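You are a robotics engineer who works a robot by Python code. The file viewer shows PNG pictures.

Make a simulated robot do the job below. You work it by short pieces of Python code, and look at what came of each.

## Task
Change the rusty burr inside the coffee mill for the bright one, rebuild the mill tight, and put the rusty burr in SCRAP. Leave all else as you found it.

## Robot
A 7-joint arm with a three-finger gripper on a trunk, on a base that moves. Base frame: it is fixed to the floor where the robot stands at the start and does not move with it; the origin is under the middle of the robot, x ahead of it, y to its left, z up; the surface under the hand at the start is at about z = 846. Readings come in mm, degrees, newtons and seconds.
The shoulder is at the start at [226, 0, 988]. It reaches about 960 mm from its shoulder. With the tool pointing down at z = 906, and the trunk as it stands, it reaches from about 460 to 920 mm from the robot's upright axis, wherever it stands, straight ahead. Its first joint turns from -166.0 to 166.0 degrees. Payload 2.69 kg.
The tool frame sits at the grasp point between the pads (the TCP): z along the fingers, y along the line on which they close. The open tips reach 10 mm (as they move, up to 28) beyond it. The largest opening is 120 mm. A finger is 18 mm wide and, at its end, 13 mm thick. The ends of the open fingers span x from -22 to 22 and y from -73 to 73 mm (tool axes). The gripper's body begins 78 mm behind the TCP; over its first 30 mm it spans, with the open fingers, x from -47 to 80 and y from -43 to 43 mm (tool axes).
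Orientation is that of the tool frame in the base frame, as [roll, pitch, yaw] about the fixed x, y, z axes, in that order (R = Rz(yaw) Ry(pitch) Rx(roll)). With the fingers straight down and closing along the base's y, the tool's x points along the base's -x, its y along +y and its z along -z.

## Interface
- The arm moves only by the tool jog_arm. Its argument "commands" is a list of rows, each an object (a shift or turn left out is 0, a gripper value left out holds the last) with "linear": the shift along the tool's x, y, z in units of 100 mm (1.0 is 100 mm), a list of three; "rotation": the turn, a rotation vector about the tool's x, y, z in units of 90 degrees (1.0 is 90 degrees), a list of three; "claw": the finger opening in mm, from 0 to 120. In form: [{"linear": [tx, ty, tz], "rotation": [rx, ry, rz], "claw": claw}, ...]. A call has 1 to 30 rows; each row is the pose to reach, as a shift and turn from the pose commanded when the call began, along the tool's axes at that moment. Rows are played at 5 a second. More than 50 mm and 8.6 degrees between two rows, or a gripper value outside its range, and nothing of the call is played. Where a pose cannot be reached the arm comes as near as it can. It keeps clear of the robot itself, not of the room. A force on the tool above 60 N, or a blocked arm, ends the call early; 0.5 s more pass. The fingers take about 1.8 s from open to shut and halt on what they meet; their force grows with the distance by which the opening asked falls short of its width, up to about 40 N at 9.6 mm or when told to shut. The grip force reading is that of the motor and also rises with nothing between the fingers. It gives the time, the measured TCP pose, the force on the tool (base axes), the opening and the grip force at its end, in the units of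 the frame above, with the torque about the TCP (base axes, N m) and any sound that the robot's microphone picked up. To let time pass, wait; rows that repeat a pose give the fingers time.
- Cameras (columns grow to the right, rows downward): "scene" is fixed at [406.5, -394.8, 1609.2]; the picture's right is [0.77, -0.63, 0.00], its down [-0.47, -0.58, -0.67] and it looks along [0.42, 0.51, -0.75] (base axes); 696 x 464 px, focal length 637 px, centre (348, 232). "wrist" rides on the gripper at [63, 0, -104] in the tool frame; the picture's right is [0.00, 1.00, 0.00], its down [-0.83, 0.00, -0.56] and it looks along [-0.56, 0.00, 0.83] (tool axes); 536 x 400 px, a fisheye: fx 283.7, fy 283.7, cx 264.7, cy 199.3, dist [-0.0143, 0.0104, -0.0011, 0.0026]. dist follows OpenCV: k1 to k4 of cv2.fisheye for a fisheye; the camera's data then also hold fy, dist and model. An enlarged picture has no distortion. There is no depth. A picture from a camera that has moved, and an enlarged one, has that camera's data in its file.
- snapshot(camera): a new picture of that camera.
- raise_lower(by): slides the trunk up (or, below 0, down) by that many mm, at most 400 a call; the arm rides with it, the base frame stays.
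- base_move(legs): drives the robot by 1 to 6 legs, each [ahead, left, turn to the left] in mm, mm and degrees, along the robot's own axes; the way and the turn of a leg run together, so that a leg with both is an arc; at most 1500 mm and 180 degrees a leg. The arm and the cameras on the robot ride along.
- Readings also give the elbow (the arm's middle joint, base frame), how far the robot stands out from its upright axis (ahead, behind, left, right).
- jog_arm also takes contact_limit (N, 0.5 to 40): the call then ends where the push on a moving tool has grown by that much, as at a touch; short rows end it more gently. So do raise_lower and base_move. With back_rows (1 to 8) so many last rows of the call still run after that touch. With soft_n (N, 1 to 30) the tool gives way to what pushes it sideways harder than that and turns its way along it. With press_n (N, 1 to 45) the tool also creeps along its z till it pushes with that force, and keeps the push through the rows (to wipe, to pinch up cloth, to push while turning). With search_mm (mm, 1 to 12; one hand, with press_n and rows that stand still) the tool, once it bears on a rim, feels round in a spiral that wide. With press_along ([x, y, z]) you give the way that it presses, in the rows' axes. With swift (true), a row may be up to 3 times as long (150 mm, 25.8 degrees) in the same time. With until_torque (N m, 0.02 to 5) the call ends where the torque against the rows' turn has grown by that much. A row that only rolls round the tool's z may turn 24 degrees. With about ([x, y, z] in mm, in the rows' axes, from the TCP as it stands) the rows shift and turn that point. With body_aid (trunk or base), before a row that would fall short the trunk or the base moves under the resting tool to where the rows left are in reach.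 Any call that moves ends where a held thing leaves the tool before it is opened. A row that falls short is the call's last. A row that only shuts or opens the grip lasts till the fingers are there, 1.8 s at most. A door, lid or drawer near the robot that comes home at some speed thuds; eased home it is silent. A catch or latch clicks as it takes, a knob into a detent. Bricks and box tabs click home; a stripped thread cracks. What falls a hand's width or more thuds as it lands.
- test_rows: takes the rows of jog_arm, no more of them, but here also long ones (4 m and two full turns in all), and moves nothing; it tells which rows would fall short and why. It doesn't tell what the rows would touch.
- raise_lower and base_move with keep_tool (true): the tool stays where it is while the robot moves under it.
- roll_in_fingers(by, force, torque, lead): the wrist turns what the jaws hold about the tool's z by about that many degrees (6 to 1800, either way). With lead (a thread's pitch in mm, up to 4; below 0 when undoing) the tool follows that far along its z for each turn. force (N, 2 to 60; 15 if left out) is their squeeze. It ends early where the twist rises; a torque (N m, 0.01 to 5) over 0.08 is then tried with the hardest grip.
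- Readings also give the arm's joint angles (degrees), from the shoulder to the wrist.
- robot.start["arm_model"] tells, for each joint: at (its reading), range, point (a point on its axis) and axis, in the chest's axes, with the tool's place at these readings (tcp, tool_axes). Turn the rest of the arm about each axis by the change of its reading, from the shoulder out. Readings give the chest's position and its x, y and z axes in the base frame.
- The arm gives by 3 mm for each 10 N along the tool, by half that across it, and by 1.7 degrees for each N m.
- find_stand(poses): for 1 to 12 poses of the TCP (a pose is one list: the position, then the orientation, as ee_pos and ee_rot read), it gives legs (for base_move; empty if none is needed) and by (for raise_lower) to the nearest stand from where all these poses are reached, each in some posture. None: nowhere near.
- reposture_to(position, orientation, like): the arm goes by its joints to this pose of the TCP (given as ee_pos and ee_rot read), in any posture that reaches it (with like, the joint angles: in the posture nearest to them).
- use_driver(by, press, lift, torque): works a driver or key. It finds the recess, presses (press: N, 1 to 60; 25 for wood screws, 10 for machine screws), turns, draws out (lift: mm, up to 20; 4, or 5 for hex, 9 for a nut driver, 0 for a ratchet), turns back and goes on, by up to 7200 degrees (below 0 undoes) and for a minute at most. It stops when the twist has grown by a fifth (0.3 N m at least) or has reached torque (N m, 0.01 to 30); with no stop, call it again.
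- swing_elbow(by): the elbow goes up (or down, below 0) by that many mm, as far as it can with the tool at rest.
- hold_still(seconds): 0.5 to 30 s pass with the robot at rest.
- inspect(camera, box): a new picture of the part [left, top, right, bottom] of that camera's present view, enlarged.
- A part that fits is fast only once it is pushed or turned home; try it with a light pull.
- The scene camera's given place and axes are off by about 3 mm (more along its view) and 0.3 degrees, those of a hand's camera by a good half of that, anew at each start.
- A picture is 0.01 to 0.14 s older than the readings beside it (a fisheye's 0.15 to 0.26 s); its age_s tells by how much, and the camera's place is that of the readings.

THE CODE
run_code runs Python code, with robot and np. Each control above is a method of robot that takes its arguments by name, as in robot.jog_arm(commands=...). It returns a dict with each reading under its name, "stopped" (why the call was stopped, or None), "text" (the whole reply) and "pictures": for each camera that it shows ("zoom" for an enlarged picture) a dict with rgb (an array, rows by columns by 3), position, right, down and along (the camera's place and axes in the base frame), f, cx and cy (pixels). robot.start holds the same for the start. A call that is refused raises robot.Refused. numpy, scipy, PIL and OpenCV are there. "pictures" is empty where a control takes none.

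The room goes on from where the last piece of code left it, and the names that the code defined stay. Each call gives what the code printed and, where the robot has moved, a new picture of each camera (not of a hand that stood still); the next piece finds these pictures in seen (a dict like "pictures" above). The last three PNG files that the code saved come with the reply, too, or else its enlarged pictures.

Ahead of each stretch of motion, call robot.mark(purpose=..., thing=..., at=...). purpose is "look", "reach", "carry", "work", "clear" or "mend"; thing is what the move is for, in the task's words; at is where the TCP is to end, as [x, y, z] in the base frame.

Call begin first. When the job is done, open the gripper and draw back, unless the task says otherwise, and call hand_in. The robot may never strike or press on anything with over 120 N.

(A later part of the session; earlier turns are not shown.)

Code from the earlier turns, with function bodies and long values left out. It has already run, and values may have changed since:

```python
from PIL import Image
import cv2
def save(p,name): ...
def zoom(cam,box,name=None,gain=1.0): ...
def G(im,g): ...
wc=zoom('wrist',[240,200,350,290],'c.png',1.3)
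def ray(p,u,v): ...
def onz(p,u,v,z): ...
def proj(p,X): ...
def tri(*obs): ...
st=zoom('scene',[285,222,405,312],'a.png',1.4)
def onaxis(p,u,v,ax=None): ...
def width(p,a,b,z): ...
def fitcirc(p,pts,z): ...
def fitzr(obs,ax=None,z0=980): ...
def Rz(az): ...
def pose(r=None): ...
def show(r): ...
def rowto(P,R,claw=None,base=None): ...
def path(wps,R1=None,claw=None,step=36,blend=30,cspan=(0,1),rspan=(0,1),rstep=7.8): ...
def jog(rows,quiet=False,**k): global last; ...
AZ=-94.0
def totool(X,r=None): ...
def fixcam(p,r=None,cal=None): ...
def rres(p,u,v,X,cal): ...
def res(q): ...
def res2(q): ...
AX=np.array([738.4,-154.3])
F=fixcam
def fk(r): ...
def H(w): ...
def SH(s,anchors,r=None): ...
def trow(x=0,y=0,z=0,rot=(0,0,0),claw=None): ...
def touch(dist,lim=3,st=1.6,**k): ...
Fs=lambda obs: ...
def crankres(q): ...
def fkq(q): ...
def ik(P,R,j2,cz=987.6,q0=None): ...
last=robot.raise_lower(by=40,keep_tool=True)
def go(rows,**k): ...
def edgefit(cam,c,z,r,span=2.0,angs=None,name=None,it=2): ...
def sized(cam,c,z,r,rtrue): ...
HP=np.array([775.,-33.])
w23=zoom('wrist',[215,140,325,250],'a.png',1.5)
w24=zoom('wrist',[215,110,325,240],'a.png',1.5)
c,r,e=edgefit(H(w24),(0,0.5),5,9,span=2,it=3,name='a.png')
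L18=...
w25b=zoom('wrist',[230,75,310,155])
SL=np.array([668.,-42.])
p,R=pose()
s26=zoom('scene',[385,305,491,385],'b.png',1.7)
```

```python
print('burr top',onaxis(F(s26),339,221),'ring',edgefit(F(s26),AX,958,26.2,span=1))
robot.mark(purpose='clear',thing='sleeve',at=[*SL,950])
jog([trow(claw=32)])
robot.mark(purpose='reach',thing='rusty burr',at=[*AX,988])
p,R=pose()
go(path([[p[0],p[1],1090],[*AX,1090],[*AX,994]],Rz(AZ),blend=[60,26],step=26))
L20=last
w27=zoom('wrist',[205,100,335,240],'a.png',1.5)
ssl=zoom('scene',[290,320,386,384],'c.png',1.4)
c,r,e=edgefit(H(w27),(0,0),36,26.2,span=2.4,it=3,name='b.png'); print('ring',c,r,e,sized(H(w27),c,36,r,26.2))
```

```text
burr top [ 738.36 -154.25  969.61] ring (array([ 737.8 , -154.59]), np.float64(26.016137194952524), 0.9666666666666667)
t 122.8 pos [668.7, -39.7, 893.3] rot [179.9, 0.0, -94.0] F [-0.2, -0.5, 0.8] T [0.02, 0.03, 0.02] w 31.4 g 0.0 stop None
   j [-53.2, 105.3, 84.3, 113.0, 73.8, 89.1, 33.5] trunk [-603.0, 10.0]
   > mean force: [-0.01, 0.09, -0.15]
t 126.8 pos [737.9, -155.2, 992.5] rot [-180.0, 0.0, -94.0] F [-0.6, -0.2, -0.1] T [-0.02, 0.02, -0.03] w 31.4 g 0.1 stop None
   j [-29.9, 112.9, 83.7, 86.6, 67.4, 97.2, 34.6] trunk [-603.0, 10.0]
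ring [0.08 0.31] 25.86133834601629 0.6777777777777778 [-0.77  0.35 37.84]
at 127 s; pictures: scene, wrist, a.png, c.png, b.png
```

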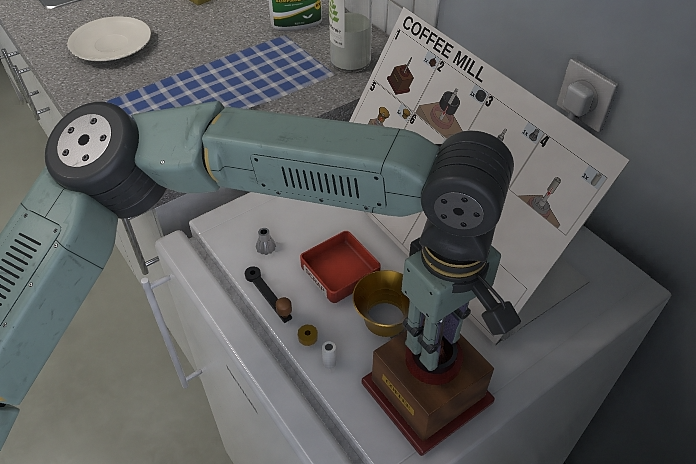

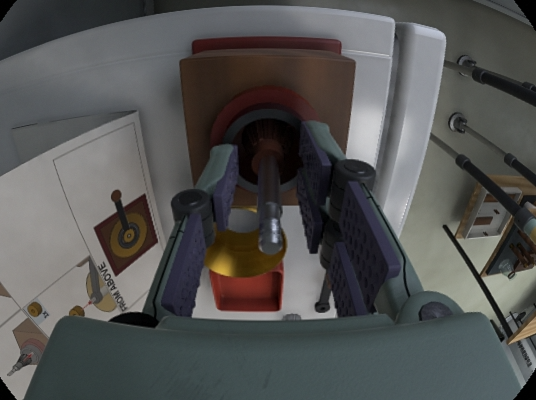

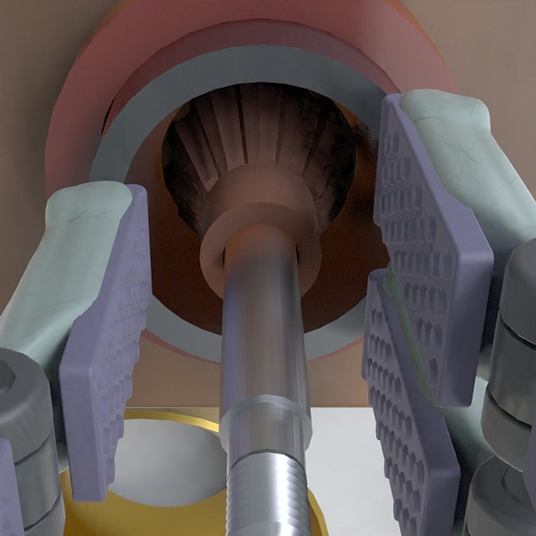

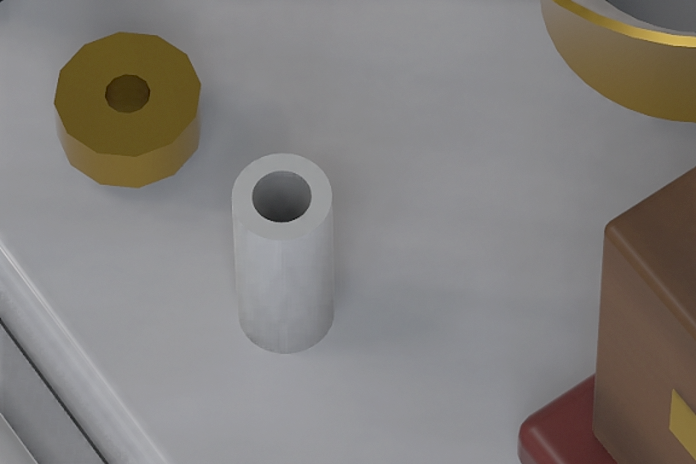

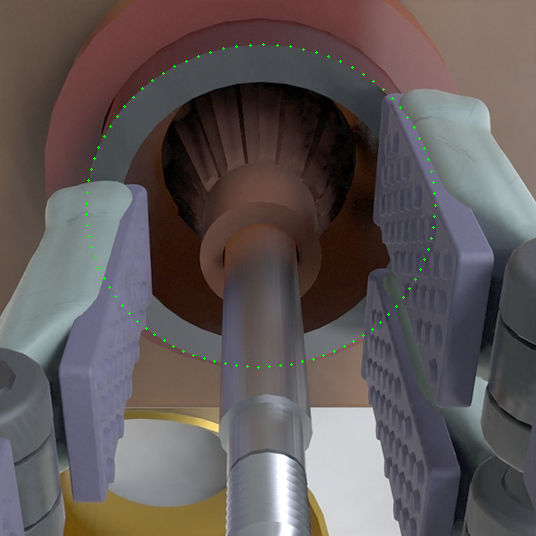

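```python
c,r,e=edgefit(H(w27),(0,0),25,8.7,span=1.5,it=3,angs=np.arange(-130,131,4)); print('burr',c,r,e)
robot.mark(purpose='reach',thing='rusty burr',at=[*AX,988])
jog([trow(-0.2,-0.4,3,claw=25),trow(-0.3,-0.5,6,claw=25),trow(-0.3,-0.5,6,claw=25),trow(-0.3,-0.5,6,claw=9)])
L21=last
w28=zoom('wrist',[215,110,325,240],'a.png',1.7)
c,r,e=edgefit(H(w28),(0,0.5),19,8.7,span=1.5,it=3,angs=np.arange(-130,131,4),name='a.png'); print('burr',c,r,e)
if np.linalg.norm(last['wrist_force'])<6:
    robot.mark(purpose='work',thing='rusty burr (slide it off the shaft)',at=[*AX,1093])
    jog([trow(0,0,-z) for z in np.linspace(5,105,21)],contact_limit=6)
    L22=last
    w29=zoom('wrist',[215,80,325,210],'b.png',1.5)
    s29=zoom('scene',[385,270,505,390],'c.png',1.7)
```

```text
burr [-0.52  0.12] 8.530272612471858 0.9242424242424242
t 128.2 pos [738.3, -155.5, 987.9] rot [-180.0, 0.0, -94.0] F [-0.6, -0.5, -0.9] T [0.01, -0.02, 0.01] w 15.1 g 21.1 stop None
   j [-29.9, 112.5, 84.0, 87.0, 67.8, 96.7, 34.4] trunk [-603.0, 10.0]
   > mean force: [0.0, -0.18, -0.13]
burr [-1.16  0.69] 8.61402146228336 0.7424242424242424
t 132.8 pos [739.6, -155.7, 1091.2] rot [179.9, 0.0, -94.0] F [0.1, -0.7, -0.4] T [0.0, 0.04, 0.0] w 15.1 g 21.3 stop None
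   j [-26.2, 119.6, 79.5, 74.6, 63.1, 106.6, 38.8] trunk [-603.0, 10.0]
at 133 s; pictures: scene, wrist, a.png, b.png, c.png
```

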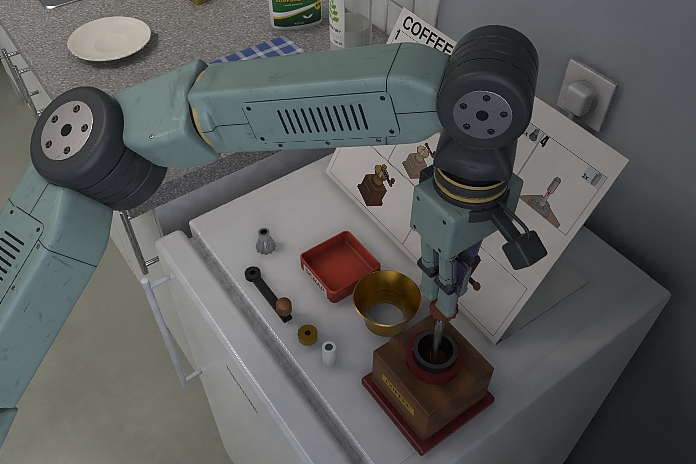

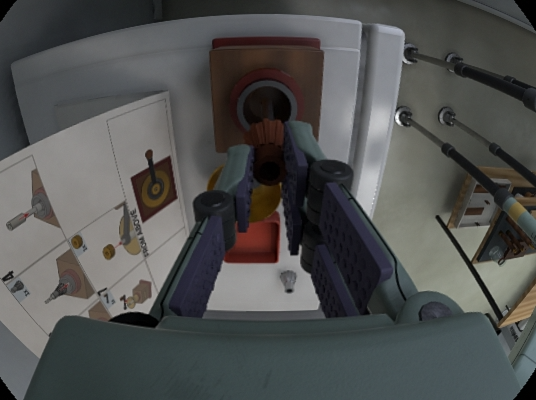

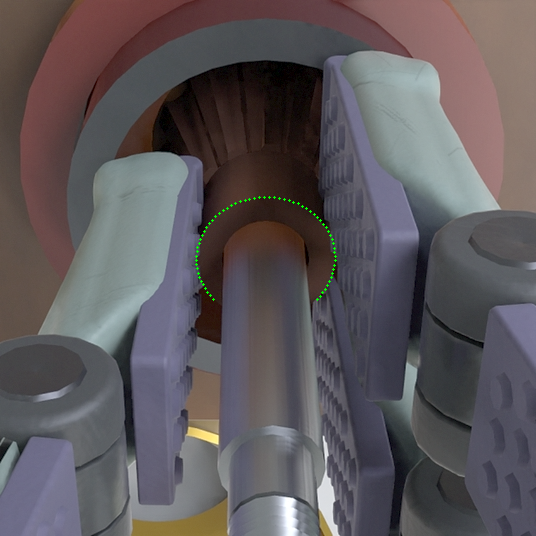

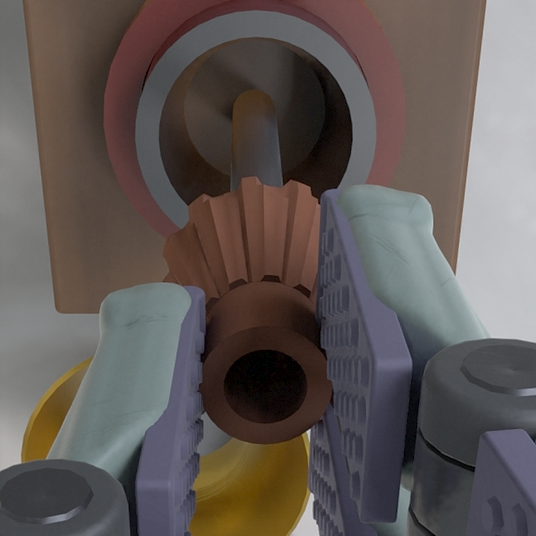

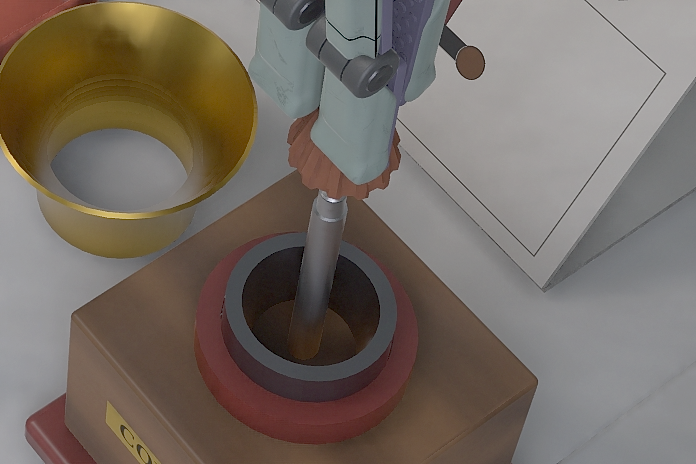

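```python
cs=[tri((F(st),*a),(F(wc),*b))[0] for a,b in (((120,172),(412,205)),((352,44),(362,404)),((531,222),(90,392)),((288,366),(103,186)))]
TR=np.mean(cs,0); print(TR)
p,R=pose()
robot.mark(purpose='carry',thing='rusty burr (into SCRAP)',at=[TR[0],TR[1],908])
go(path([[p[0],p[1],1110],[TR[0],TR[1],1090],[TR[0],TR[1],917]],Rz(AZ),blend=[13,100]))
touch(16,st=1.6)
L23=last
w30=zoom('wrist',[180,70,360,250],'a.png',1.5)
s30=zoom('scene',[385,305,491,385],'b.png',1.7)
s30b=zoom('scene',[220,210,316,274],'c.png',1.3)
```

```text
[775.23  71.72 877.47]
t 135.9 pos [772.7, 70.2, 917.4] rot [-180.0, 0.0, -94.0] F [0.7, -0.9, -0.4] T [0.05, 0.04, -0.03] w 15.1 g 21.1 stop None
   j [-52.9, 103.5, 85.2, 88.4, 76.7, 95.0, 57.3] trunk [-603.0, 10.0]
t 138.4 pos [773.5, 71.2, 905.8] rot [-180.0, 0.0, -94.0] F [0.0, 0.1, 0.4] T [0.0, -0.03, 0.0] w 15.1 g 20.6 stop stopped in row 10: the force on the tool changed by as much as was asked; the commanded pose now lies on the row's line, as far along as the tool got
   j [-52.8, 102.7, 86.0, 88.7, 77.5, 94.1, 57.2] trunk [-603.0, 10.0]
   > stopped in row 10: the force on the tool changed by as much as was asked; the commanded pose now lies on the row's line, as far along as the tool got
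at 138 s; pictures: scene, wrist, a.png, b.png, c.png
```

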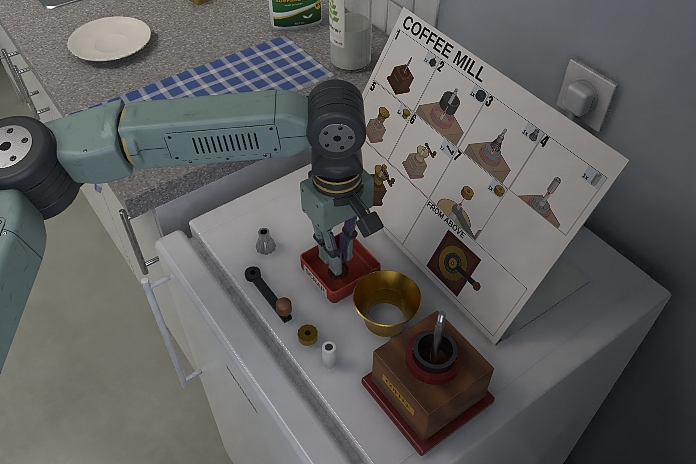

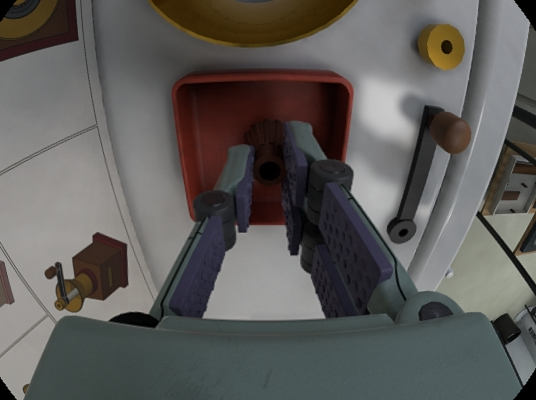

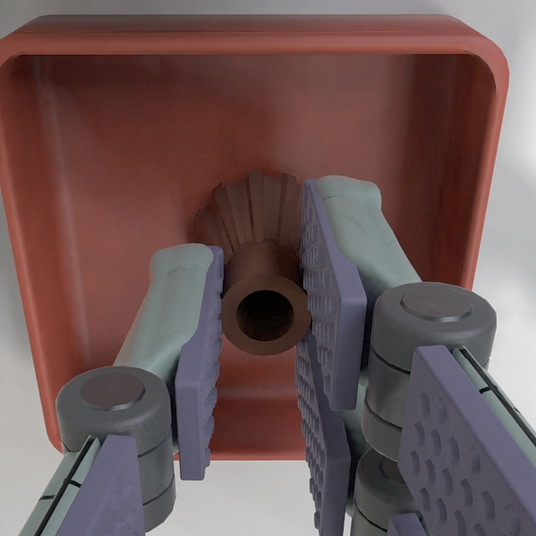

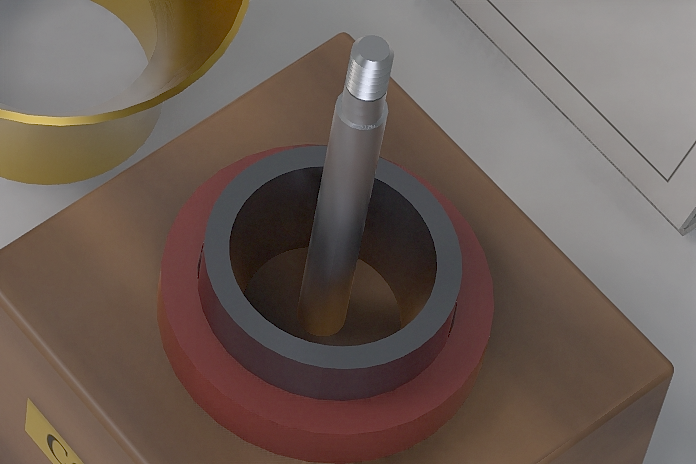

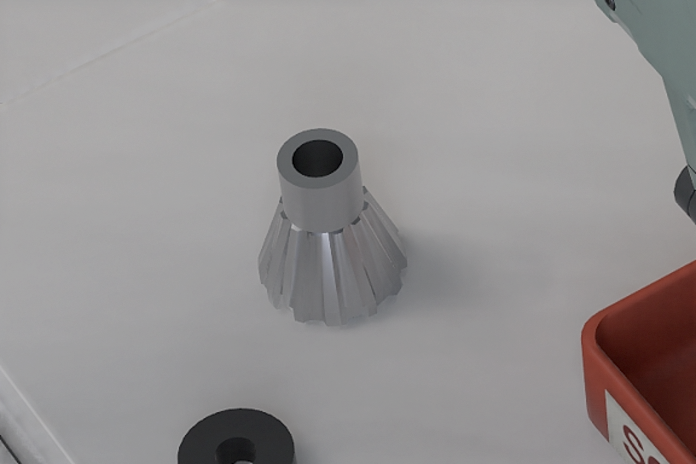

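```python
BB=np.array([717.0,183.5])
robot.mark(purpose='clear',thing='rusty burr',at=[TR[0],TR[1],945])
jog([trow(claw=32)])
robot.mark(purpose='reach',thing='bright burr',at=[*BB,903])
p,R=pose()
go(path([[p[0],p[1],962],[*BB,962],[*BB,910]],Rz(AZ),blend=[35,32],step=26))
L24=last
w31=zoom('wrist',[215,110,325,220],'a.png',1.5)
s31=zoom('scene',[285,222,405,312],'c.png',1.4)
c,r,e=edgefit(H(w31),(0,0),25,8.55,span=2.4,it=3,name='b.png'); print('burr',c,r,e,sized(H(w31),c,25,r,8.55))
print(edgefit(F(s30b),BB,885,8.55,span=1.5,it=3))
```

```text
t 139.2 pos [773.5, 71.3, 905.8] rot [-180.0, 0.0, -94.0] F [-0.4, -0.3, -1.5] T [-0.02, 0.02, 0.01] w 31.2 g 0.0 stop None
   j [-52.8, 102.7, 86.0, 88.7, 77.5, 94.1, 57.2] trunk [-603.0, 10.0]
   > mean force: [0.24, -0.03, -0.47]
t 141.8 pos [717.0, 184.0, 910.9] rot [-180.0, 0.0, -94.0] F [-1.1, -0.8, 0.8] T [0.01, 0.0, 0.01] w 31.2 g 0.0 stop None
   j [-69.3, 101.7, 83.2, 95.3, 77.8, 95.5, 66.8] trunk [-603.0, 10.0]
burr [ 1.6  -1.83] 8.386679656411996 0.9888888888888889 [ 0.36 -1.8  27.52]
(array([717.05, 184.18]), np.float64(8.514926077784144), 1.0)
at 142 s; pictures: scene, wrist, a.png, c.png, b.png
```

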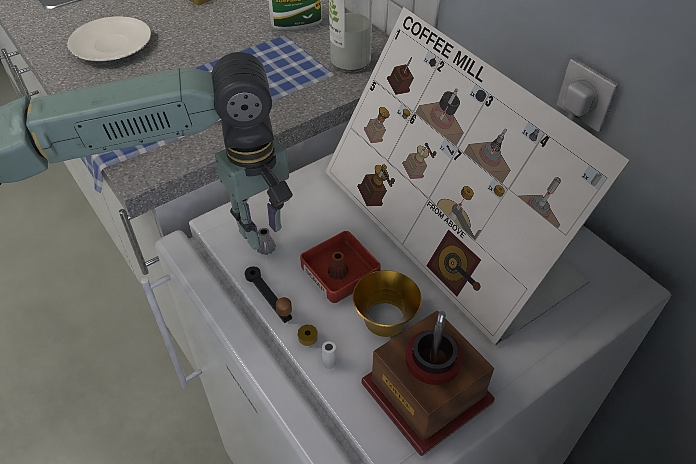

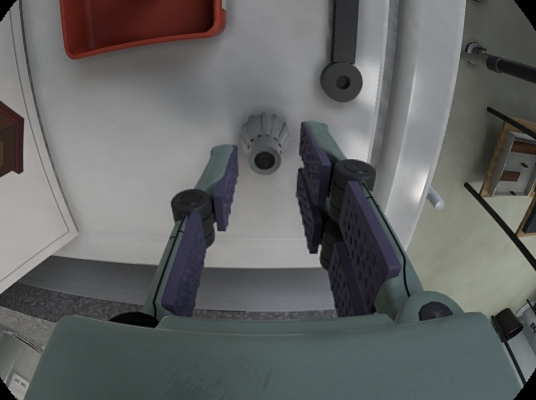

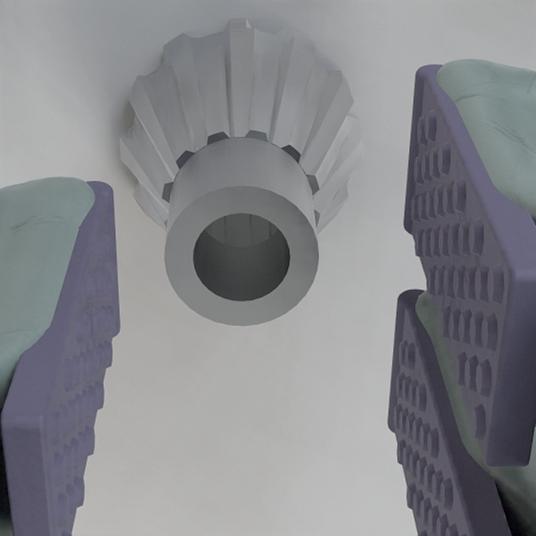

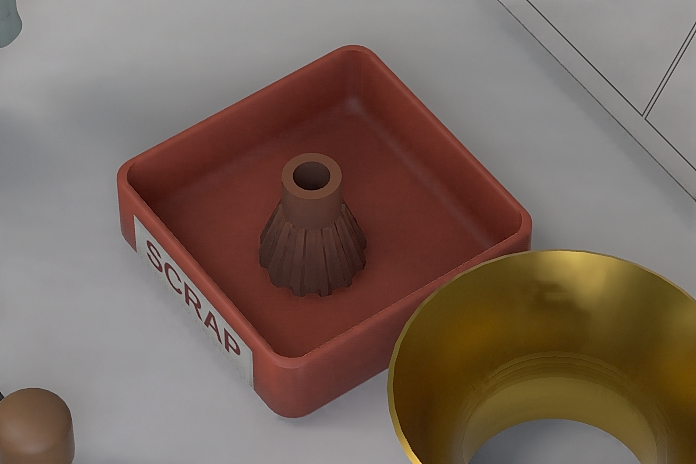

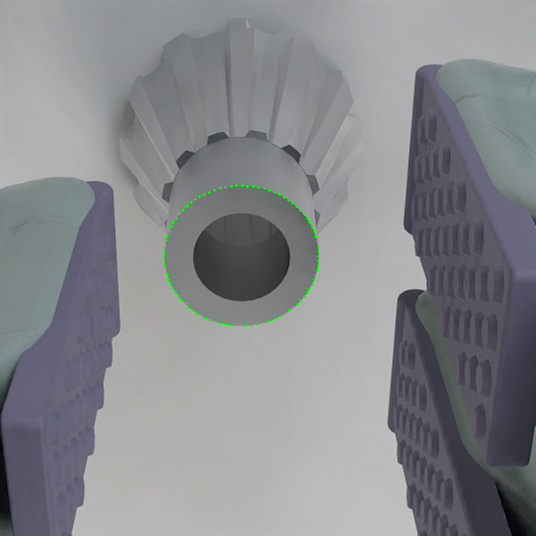

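```python
robot.mark(purpose='reach',thing='bright burr',at=[*BB,903])
jog([trow(0.7,-2,4,claw=26),trow(0.9,-2.45,8.4,claw=26),trow(0.9,-2.45,8.4,claw=26),trow(0.9,-2.45,8.4,claw=7)])
L25=last
w32=zoom('wrist',[215,110,325,220])
c,r,e=edgefit(H(w32),(0,0.6),18.5,8.5,span=1.5,it=3,name='a.png'); print('burr',c,r,e,sized(H(w32),c,18.5,r,8.5))
assert 13<last['width']<18
robot.mark(purpose='carry',thing='bright burr (onto the shaft)',at=[*AX,988])
p,R=pose()
go(path([[p[0],p[1],1100],[*AX,1118],[*AX,1092]],Rz(AZ),blend=[130,24]))
L26=last
w33=zoom('wrist',[215,70,325,200],'b.png',1.5)
s33=zoom('scene',[395,285,491,365],'c.png',1.7)
```

```text
t 143.2 pos [720.4, 183.6, 901.9] rot [-180.0, 0.0, -94.0] F [0.3, 0.2, -0.2] T [-0.02, -0.02, 0.05] w 15.8 g 29.2 stop None
   j [-68.9, 101.1, 84.0, 95.1, 78.5, 94.8, 66.8] trunk [-603.0, 10.0]
   > mean force: [0.04, -0.07, -0.13]
burr [-0.5   0.69] 8.627560353191415 0.9222222222222223 [ 0.47  0.63 16.68]
t 147.0 pos [739.2, -154.5, 1089.6] rot [-180.0, 0.0, -94.0] F [-0.9, -0.5, -1.3] T [-0.02, -0.01, -0.01] w 15.8 g 30.4 stop None
   j [-26.2, 118.6, 78.4, 75.1, 64.3, 107.1, 38.4] trunk [-603.0, 10.0]
at 147 s; pictures: scene, wrist, a.png, b.png, c.png
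```

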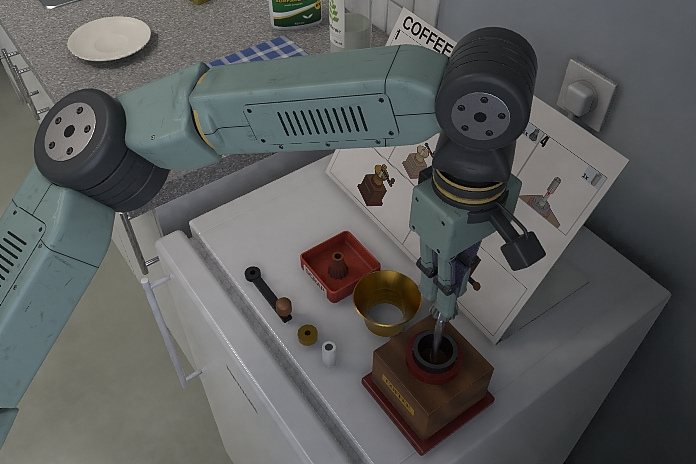

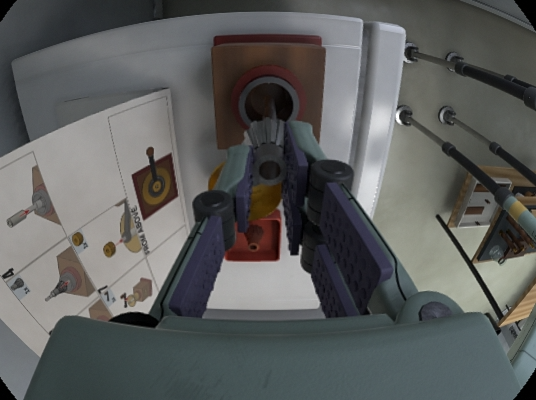

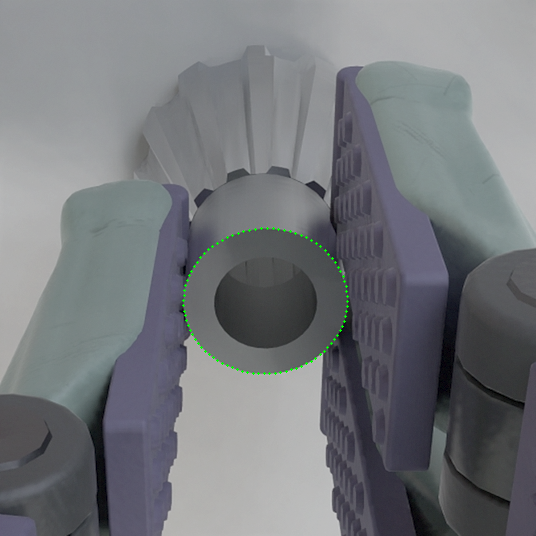

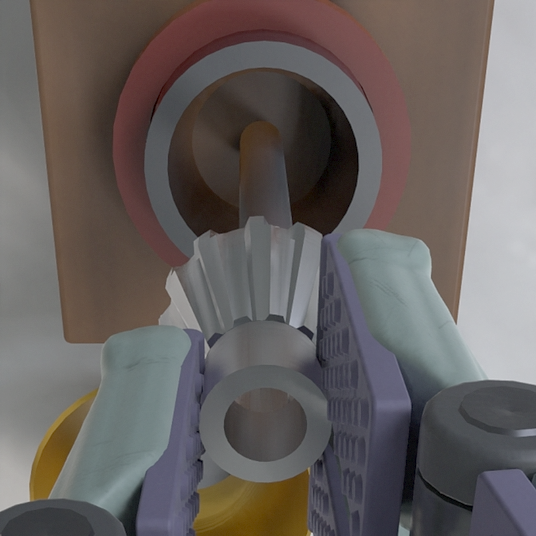

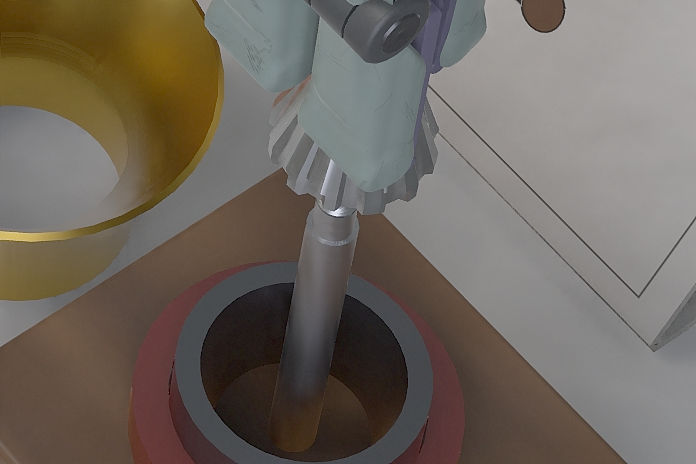

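```python
for nm,w,L in (('now',w33,L26),('rusty',w29,L22),('sleeve',w25b,L18)):
    z=L['ee_pos'][2]-958
    c,r,e=edgefit(H(w),(0,0),z,26,span=2.4,it=3,angs=np.arange(-125,126,3)); X=sized(H(w),c,z,r,26.0)
    dn=pose(L)[1].inv().apply([0,0,-1.])
    print(nm,'ring',c,r,e,X,'at tip',X-dn*72.4-[0.34,0.58,0])
c,r,e=edgefit(H(w33),(0,0.6),17,8.5,span=1.5,it=3); print('burr',c,r,e,sized(H(w33),c,17,r,8.5))
print(proj(F(s33),[[*AX,1037],[*AX,1030.4]]), 'px/mm',s33['f']/np.linalg.norm(np.r_[AX,1037]-s33['position']))
o=G(s33['rgb'],1.7).copy(); a=np.radians(np.arange(0,360,6))
for u,v in proj(F(s33),np.c_[AX+16*np.c_[np.cos(a),np.sin(a)],np.full(len(a),1037.5)]): cv2.circle(o,(int(round(u)),int(round(v))),1,(0,255,0),-1)
Image.fromarray(o).resize((1392,928)).save('a.png')
```

```text
now ring [1.72 2.58] 25.767423243711274 0.9642857142857143 [  1.15   2.63 133.73] at tip [ 0.81  2.05 61.33]
rusty ring [-2.01  1.01] 26.057247342421725 0.9642857142857143 [ -1.86   1.   132.68] at tip [-2.2   0.55 60.28]
sleeve ring [0.5  0.34] 23.63480080405749 0.5833333333333334 [ -5.96   0.67 148.64] at tip [-6.05 -0.16 76.24]
burr [0.27 0.67] 8.528643149294464 0.9333333333333333 [ 0.49  0.66 16.59]
[[348.08 144.41]
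 [344.16 164.51]] px/mm 5.252508445729932
at 147 s; pictures: a.png
```

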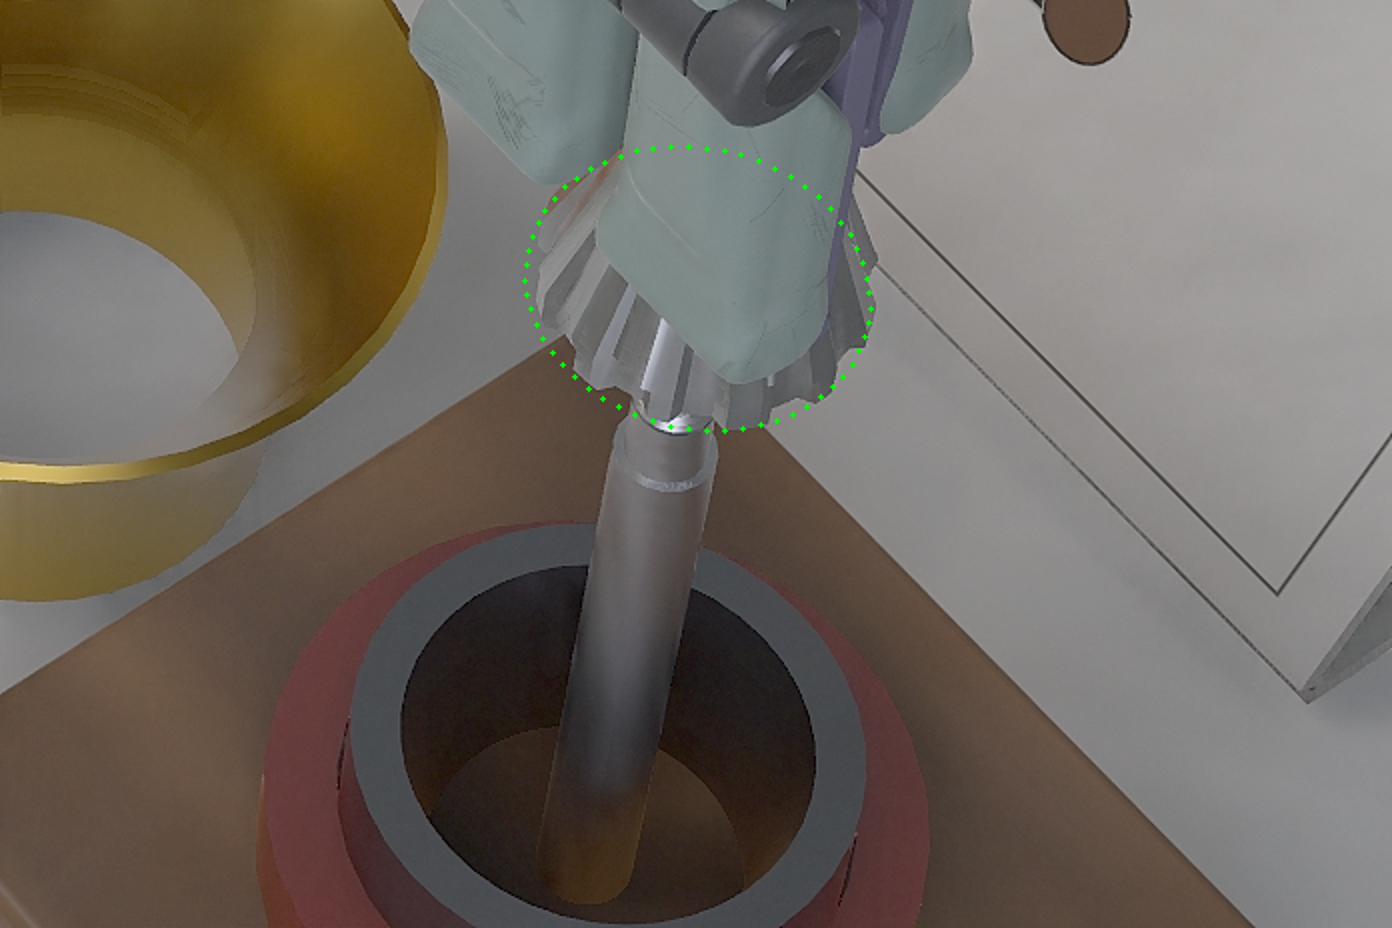

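```python
robot.mark(purpose='carry',thing='bright burr (onto the shaft)',at=[*AX,986])
zs=list(np.linspace(1,31,11))+list(np.linspace(36.5,99,12))+list(np.linspace(100.5,109,7))
jog([trow(0.3,1.2,z) for z in zs],contact_limit=5)
L27=last
w34=zoom('wrist',[205,100,335,240],'a.png',1.5)
s34=zoom('scene',[385,305,491,385],'b.png',1.7)
```

```text
t 149.5 pos [737.0, -154.3, 1069.7] rot [-179.5, 0.1, -94.0] F [-0.1, -0.2, 0.0] T [-0.04, -0.02, 0.0] w 15.7 g 30.0 stop stopped in row 10: the force on the tool changed by as much as was asked; the commanded pose now lies on the row's line, as far along as the tool got
   j [-27.8, 117.2, 78.7, 78.8, 64.9, 104.9, 36.9] trunk [-603.0, 10.0]
   > stopped in row 10: the force on the tool changed by as much as was asked; the commanded pose now lies on the row's line, as far along as the tool got
at 149 s; pictures: scene, wrist, a.png, b.png
```

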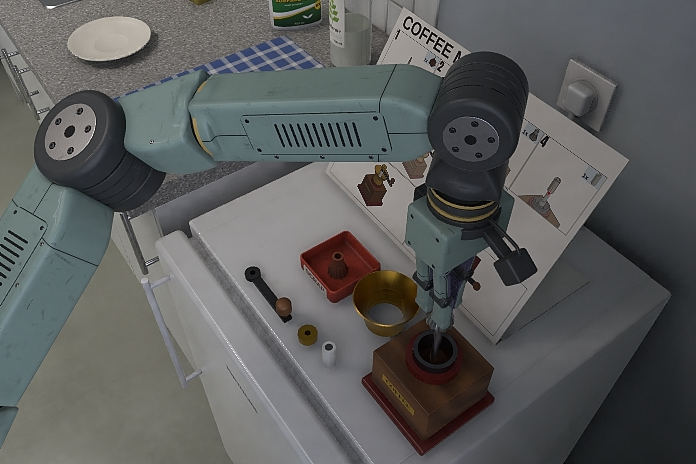

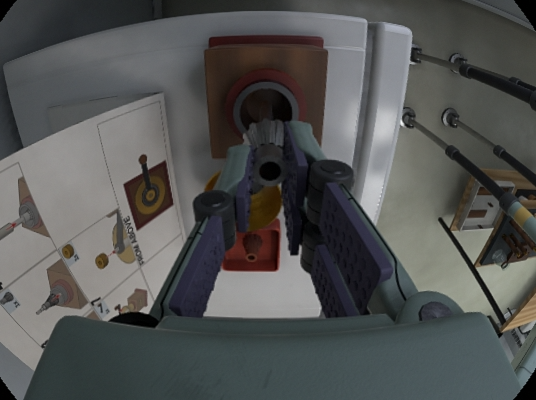

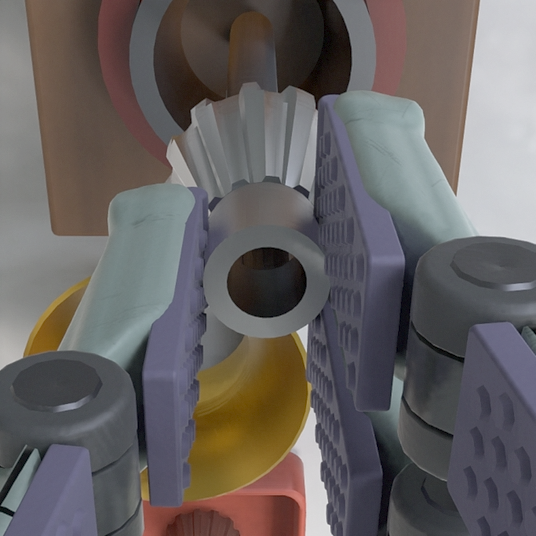

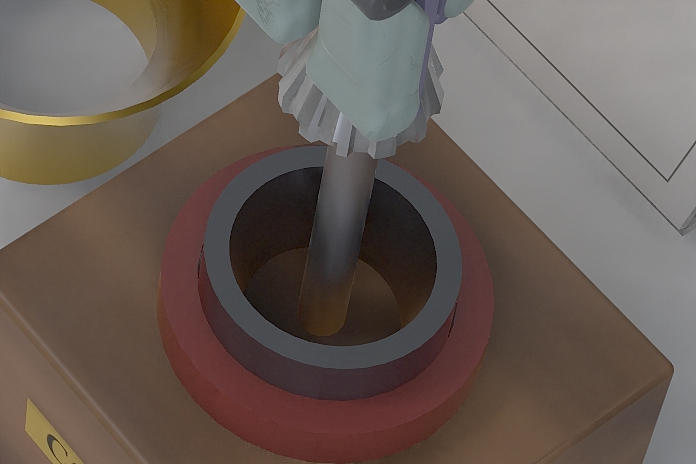

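```python
def ringaxis(L,w=None,name=None):
    w=w or zoom('wrist',[215,70,325,200]); z=L['ee_pos'][2]-958
    c,r,e=edgefit(H(w),(0,0),z,26,span=2.4,it=3,angs=np.arange(-115,116,3),name=name); X=sized(H(w),c,z,r,26.0)
    print('ring',c,round(r,2),round(e,2),X,'axis',X-[0.34,0.58,0],'down',pose(L)[1].inv().apply([0,0,-100.])); return w
w35=ringaxis(L27,name='a.png')
w36=zoom('wrist',[215,110,325,220])
c,r,e=edgefit(H(w36),(0,0.6),17,8.5,span=1.5,it=3,name='b.png'); print('burr',c,r,e,sized(H(w36),c,17,r,8.5))
Image.fromarray(np.hstack([G(w32['rgb'],1.5),G(w36['rgb'],1.5)])).save('b.png')
o=G(s34['rgb'],1.7).copy()
for u,v in proj(F(s34),np.c_[AX+16*np.c_[np.cos(a),np.sin(a)],np.full(len(a),1018)]): cv2.circle(o,(int(round(u)),int(round(v))),1,(0,255,0),-1)
Image.fromarray(o).resize((1392,928)).save('c.png')
```

```text
ring [ 0.79 -0.1 ] 25.83 0.96 [  0.36  -0.08 113.15] axis [  0.02  -0.66 113.15] down [  0.17   0.87 100.  ]
burr [-0.18  0.81] 8.5366283127157 0.9555555555555556 [ 0.1   0.79 16.48]
at 149 s; pictures: a.png, b.png, c.png
```

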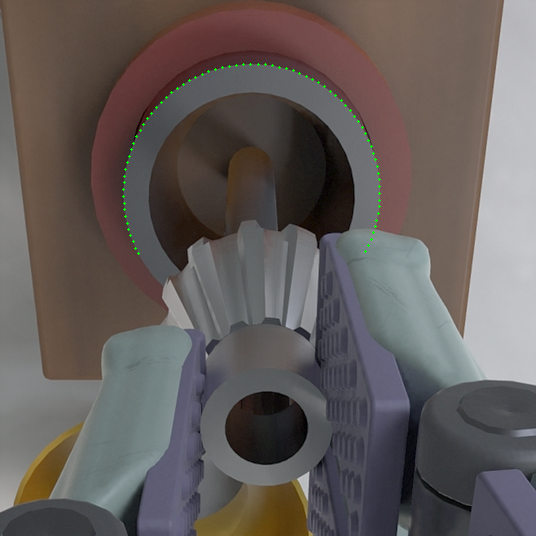

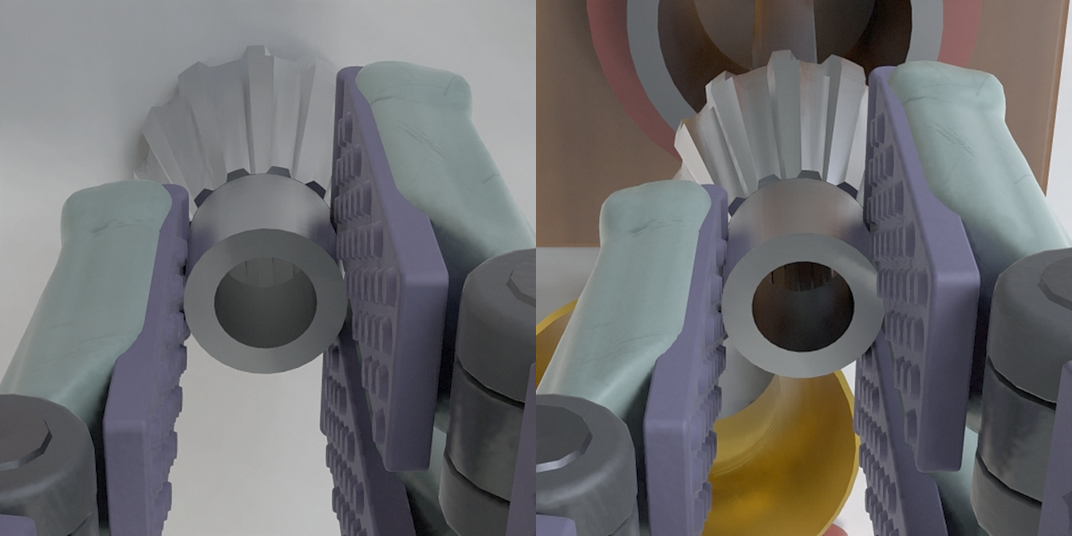

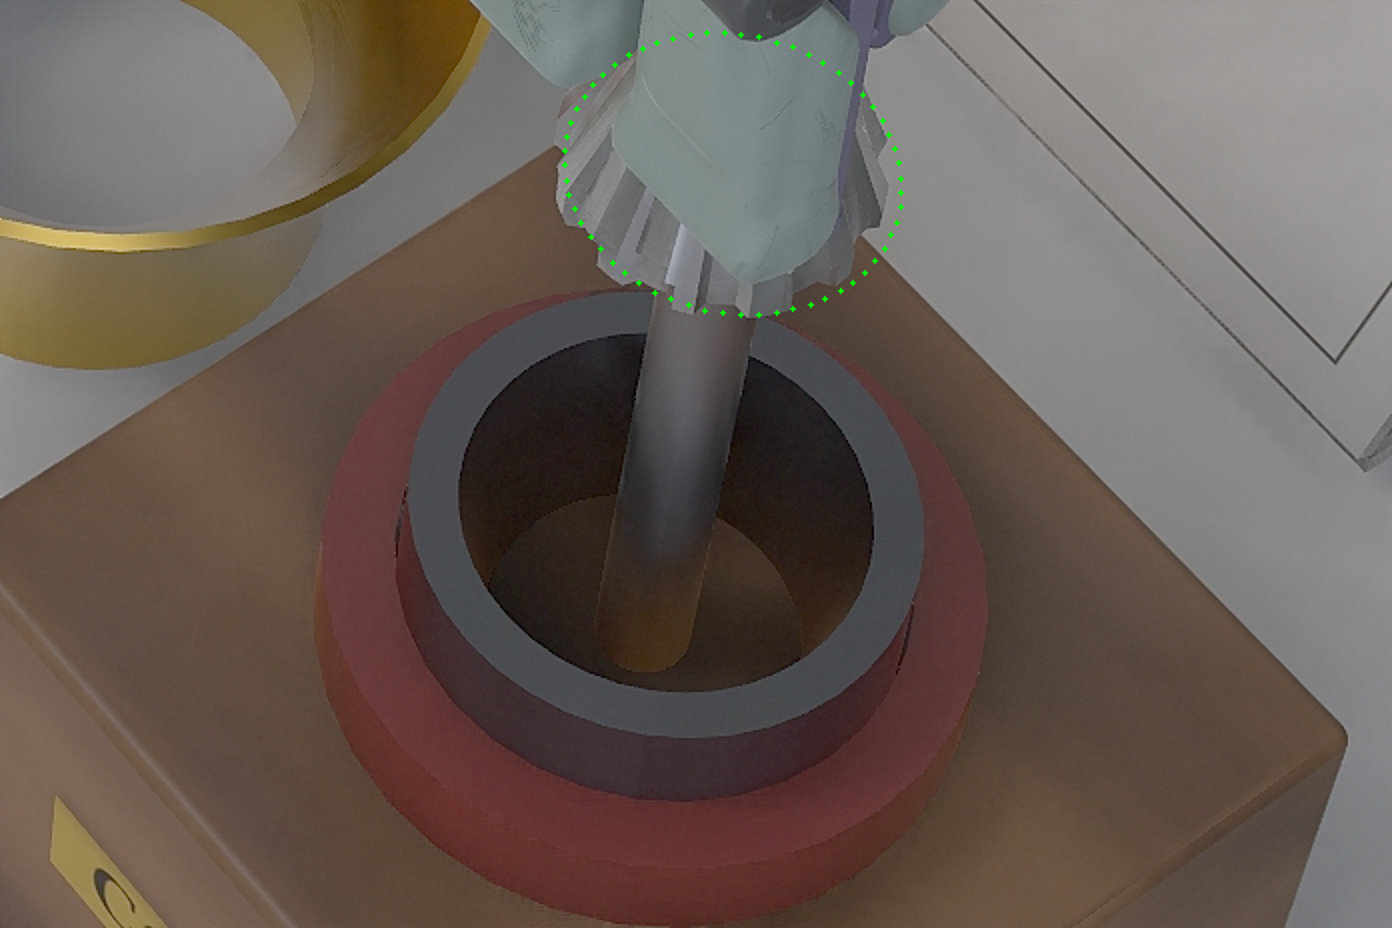

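```python
zs=[0]+list(np.linspace(2,14,6))+list(np.linspace(19,78,13))+list(np.linspace(79.6,89,7))
jog([trow(0,-1.2,z) for z in zs],contact_limit=6)
L28=last
w37=zoom('wrist',[205,100,335,240],'a.png',1.5)
s37=zoom('scene',[385,305,491,385],'b.png',1.7)
```

```text
t 151.5 pos [738.7, -156.8, 1063.4] rot [179.7, 0.0, -94.0] F [0.8, 0.0, 1.2] T [-0.05, 0.01, 0.03] w 15.7 g 29.5 stop stopped in row 7: the force on the tool changed by as much as was asked; the commanded pose now lies on the row's line, as far along as the tool got
   j [-27.4, 116.5, 79.2, 78.6, 65.0, 104.7, 36.9] trunk [-603.0, 10.0]
   > stopped in row 7: the force on the tool changed by as much as was asked; the commanded pose now lies on the row's line, as far along as the tool got
at 151 s; pictures: scene, wrist, a.png, b.png
```

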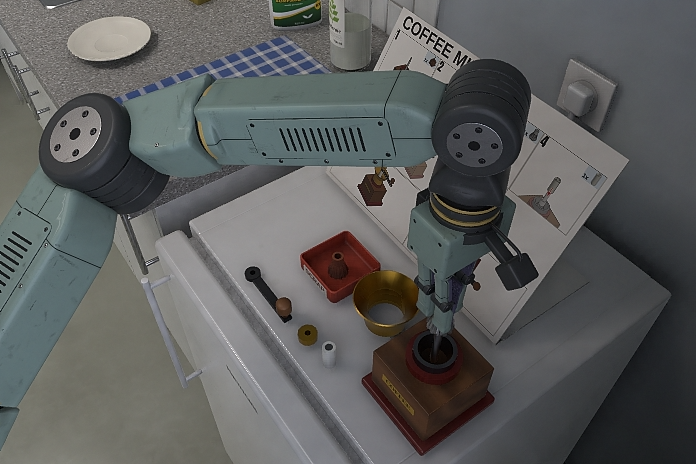

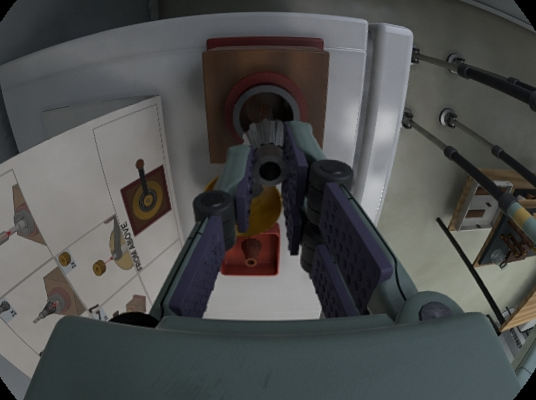

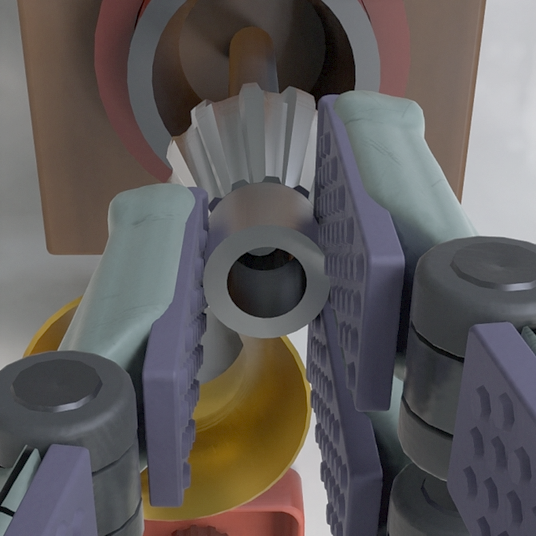

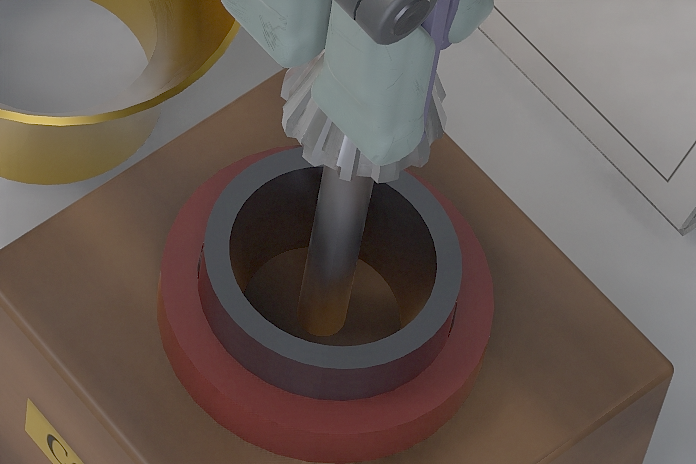

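```python
w38=ringaxis(L28)
o=G(s37['rgb'],1.7).copy()
for u,v in proj(F(s37),np.c_[AX+16*np.c_[np.cos(a),np.sin(a)],np.full(len(a),1011)]): cv2.circle(o,(int(round(u)),int(round(v))),1,(0,255,0),-1)
Image.fromarray(o[:300,200:550]).resize((1050,900)).save('c.png')
```

```text
ring [-0.92  0.09] 25.96 0.96 [ -1.03   0.1  105.74] axis [ -1.37  -0.48 105.74] down [  0.    -0.52 100.  ]
at 151 s; pictures: c.png
```

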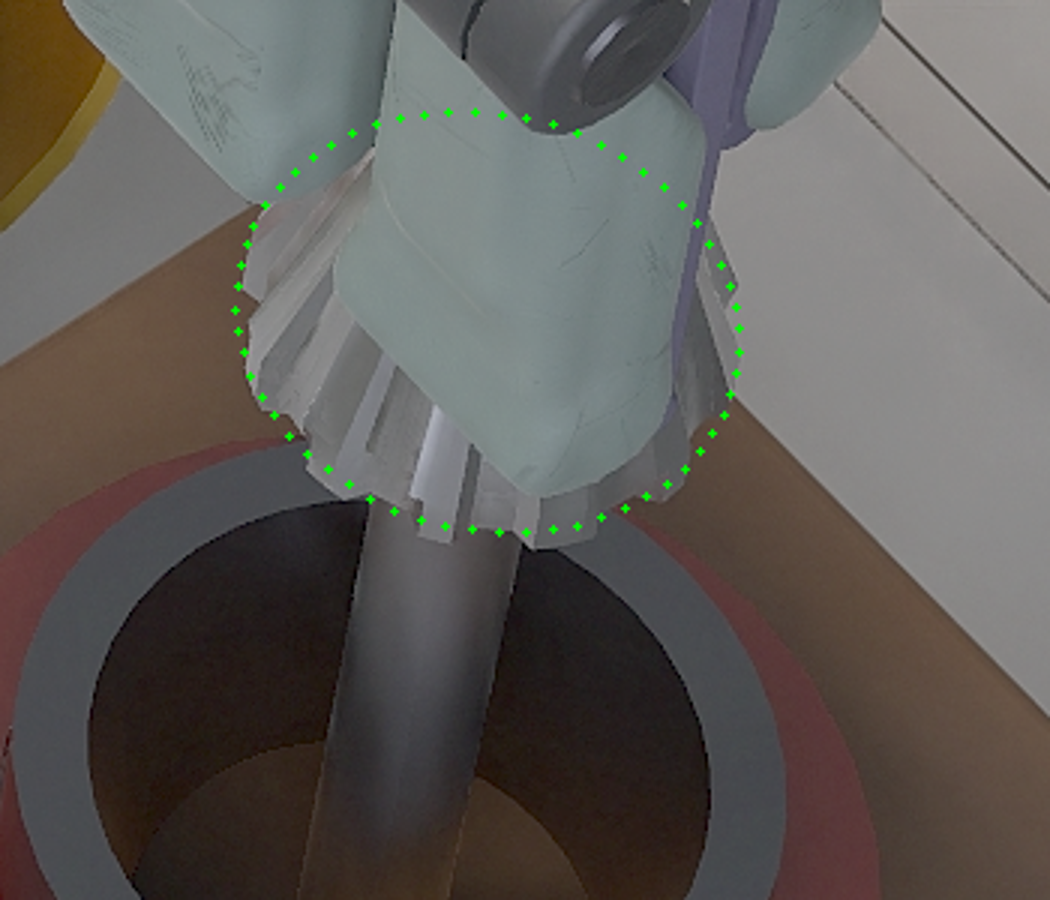

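```python
robot.mark(purpose='work',thing='bright burr (press it home on the shaft)',at=[*AX,986])
jog([trow(-1.1,-0.5,0)])
jog([trow()]*3,press_n=8,search_mm=2)
L29=last
w39=zoom('wrist',[205,100,335,240],'a.png',1.5)
s39=zoom('scene',[385,305,491,385],'b.png',1.7)
```

```text
t 152.0 pos [738.8, -154.5, 1062.1] rot [179.7, -0.1, -94.0] F [-0.4, -0.4, -0.8] T [0.0, 0.0, 0.0] w 15.7 g 29.3 stop None
   j [-27.4, 116.5, 79.2, 78.5, 65.0, 104.8, 37.0] trunk [-603.0, 10.0]
t 173.9 pos [739.9, -154.6, 987.3] rot [179.9, -0.3, -95.0] F [-2.1, -4.5, 5.8] T [0.01, 0.15, 0.05] w 15.7 g 29.1 stop None
   j [-29.9, 110.8, 82.4, 86.9, 69.2, 98.1, 35.2] trunk [-603.0, 10.0]
   > mean force: [-0.19, -2.07, 5.42]
   > the tool went since the first touch: [0.1, 0.2, 0.1]
at 174 s; pictures: scene, wrist, a.png, b.png
```

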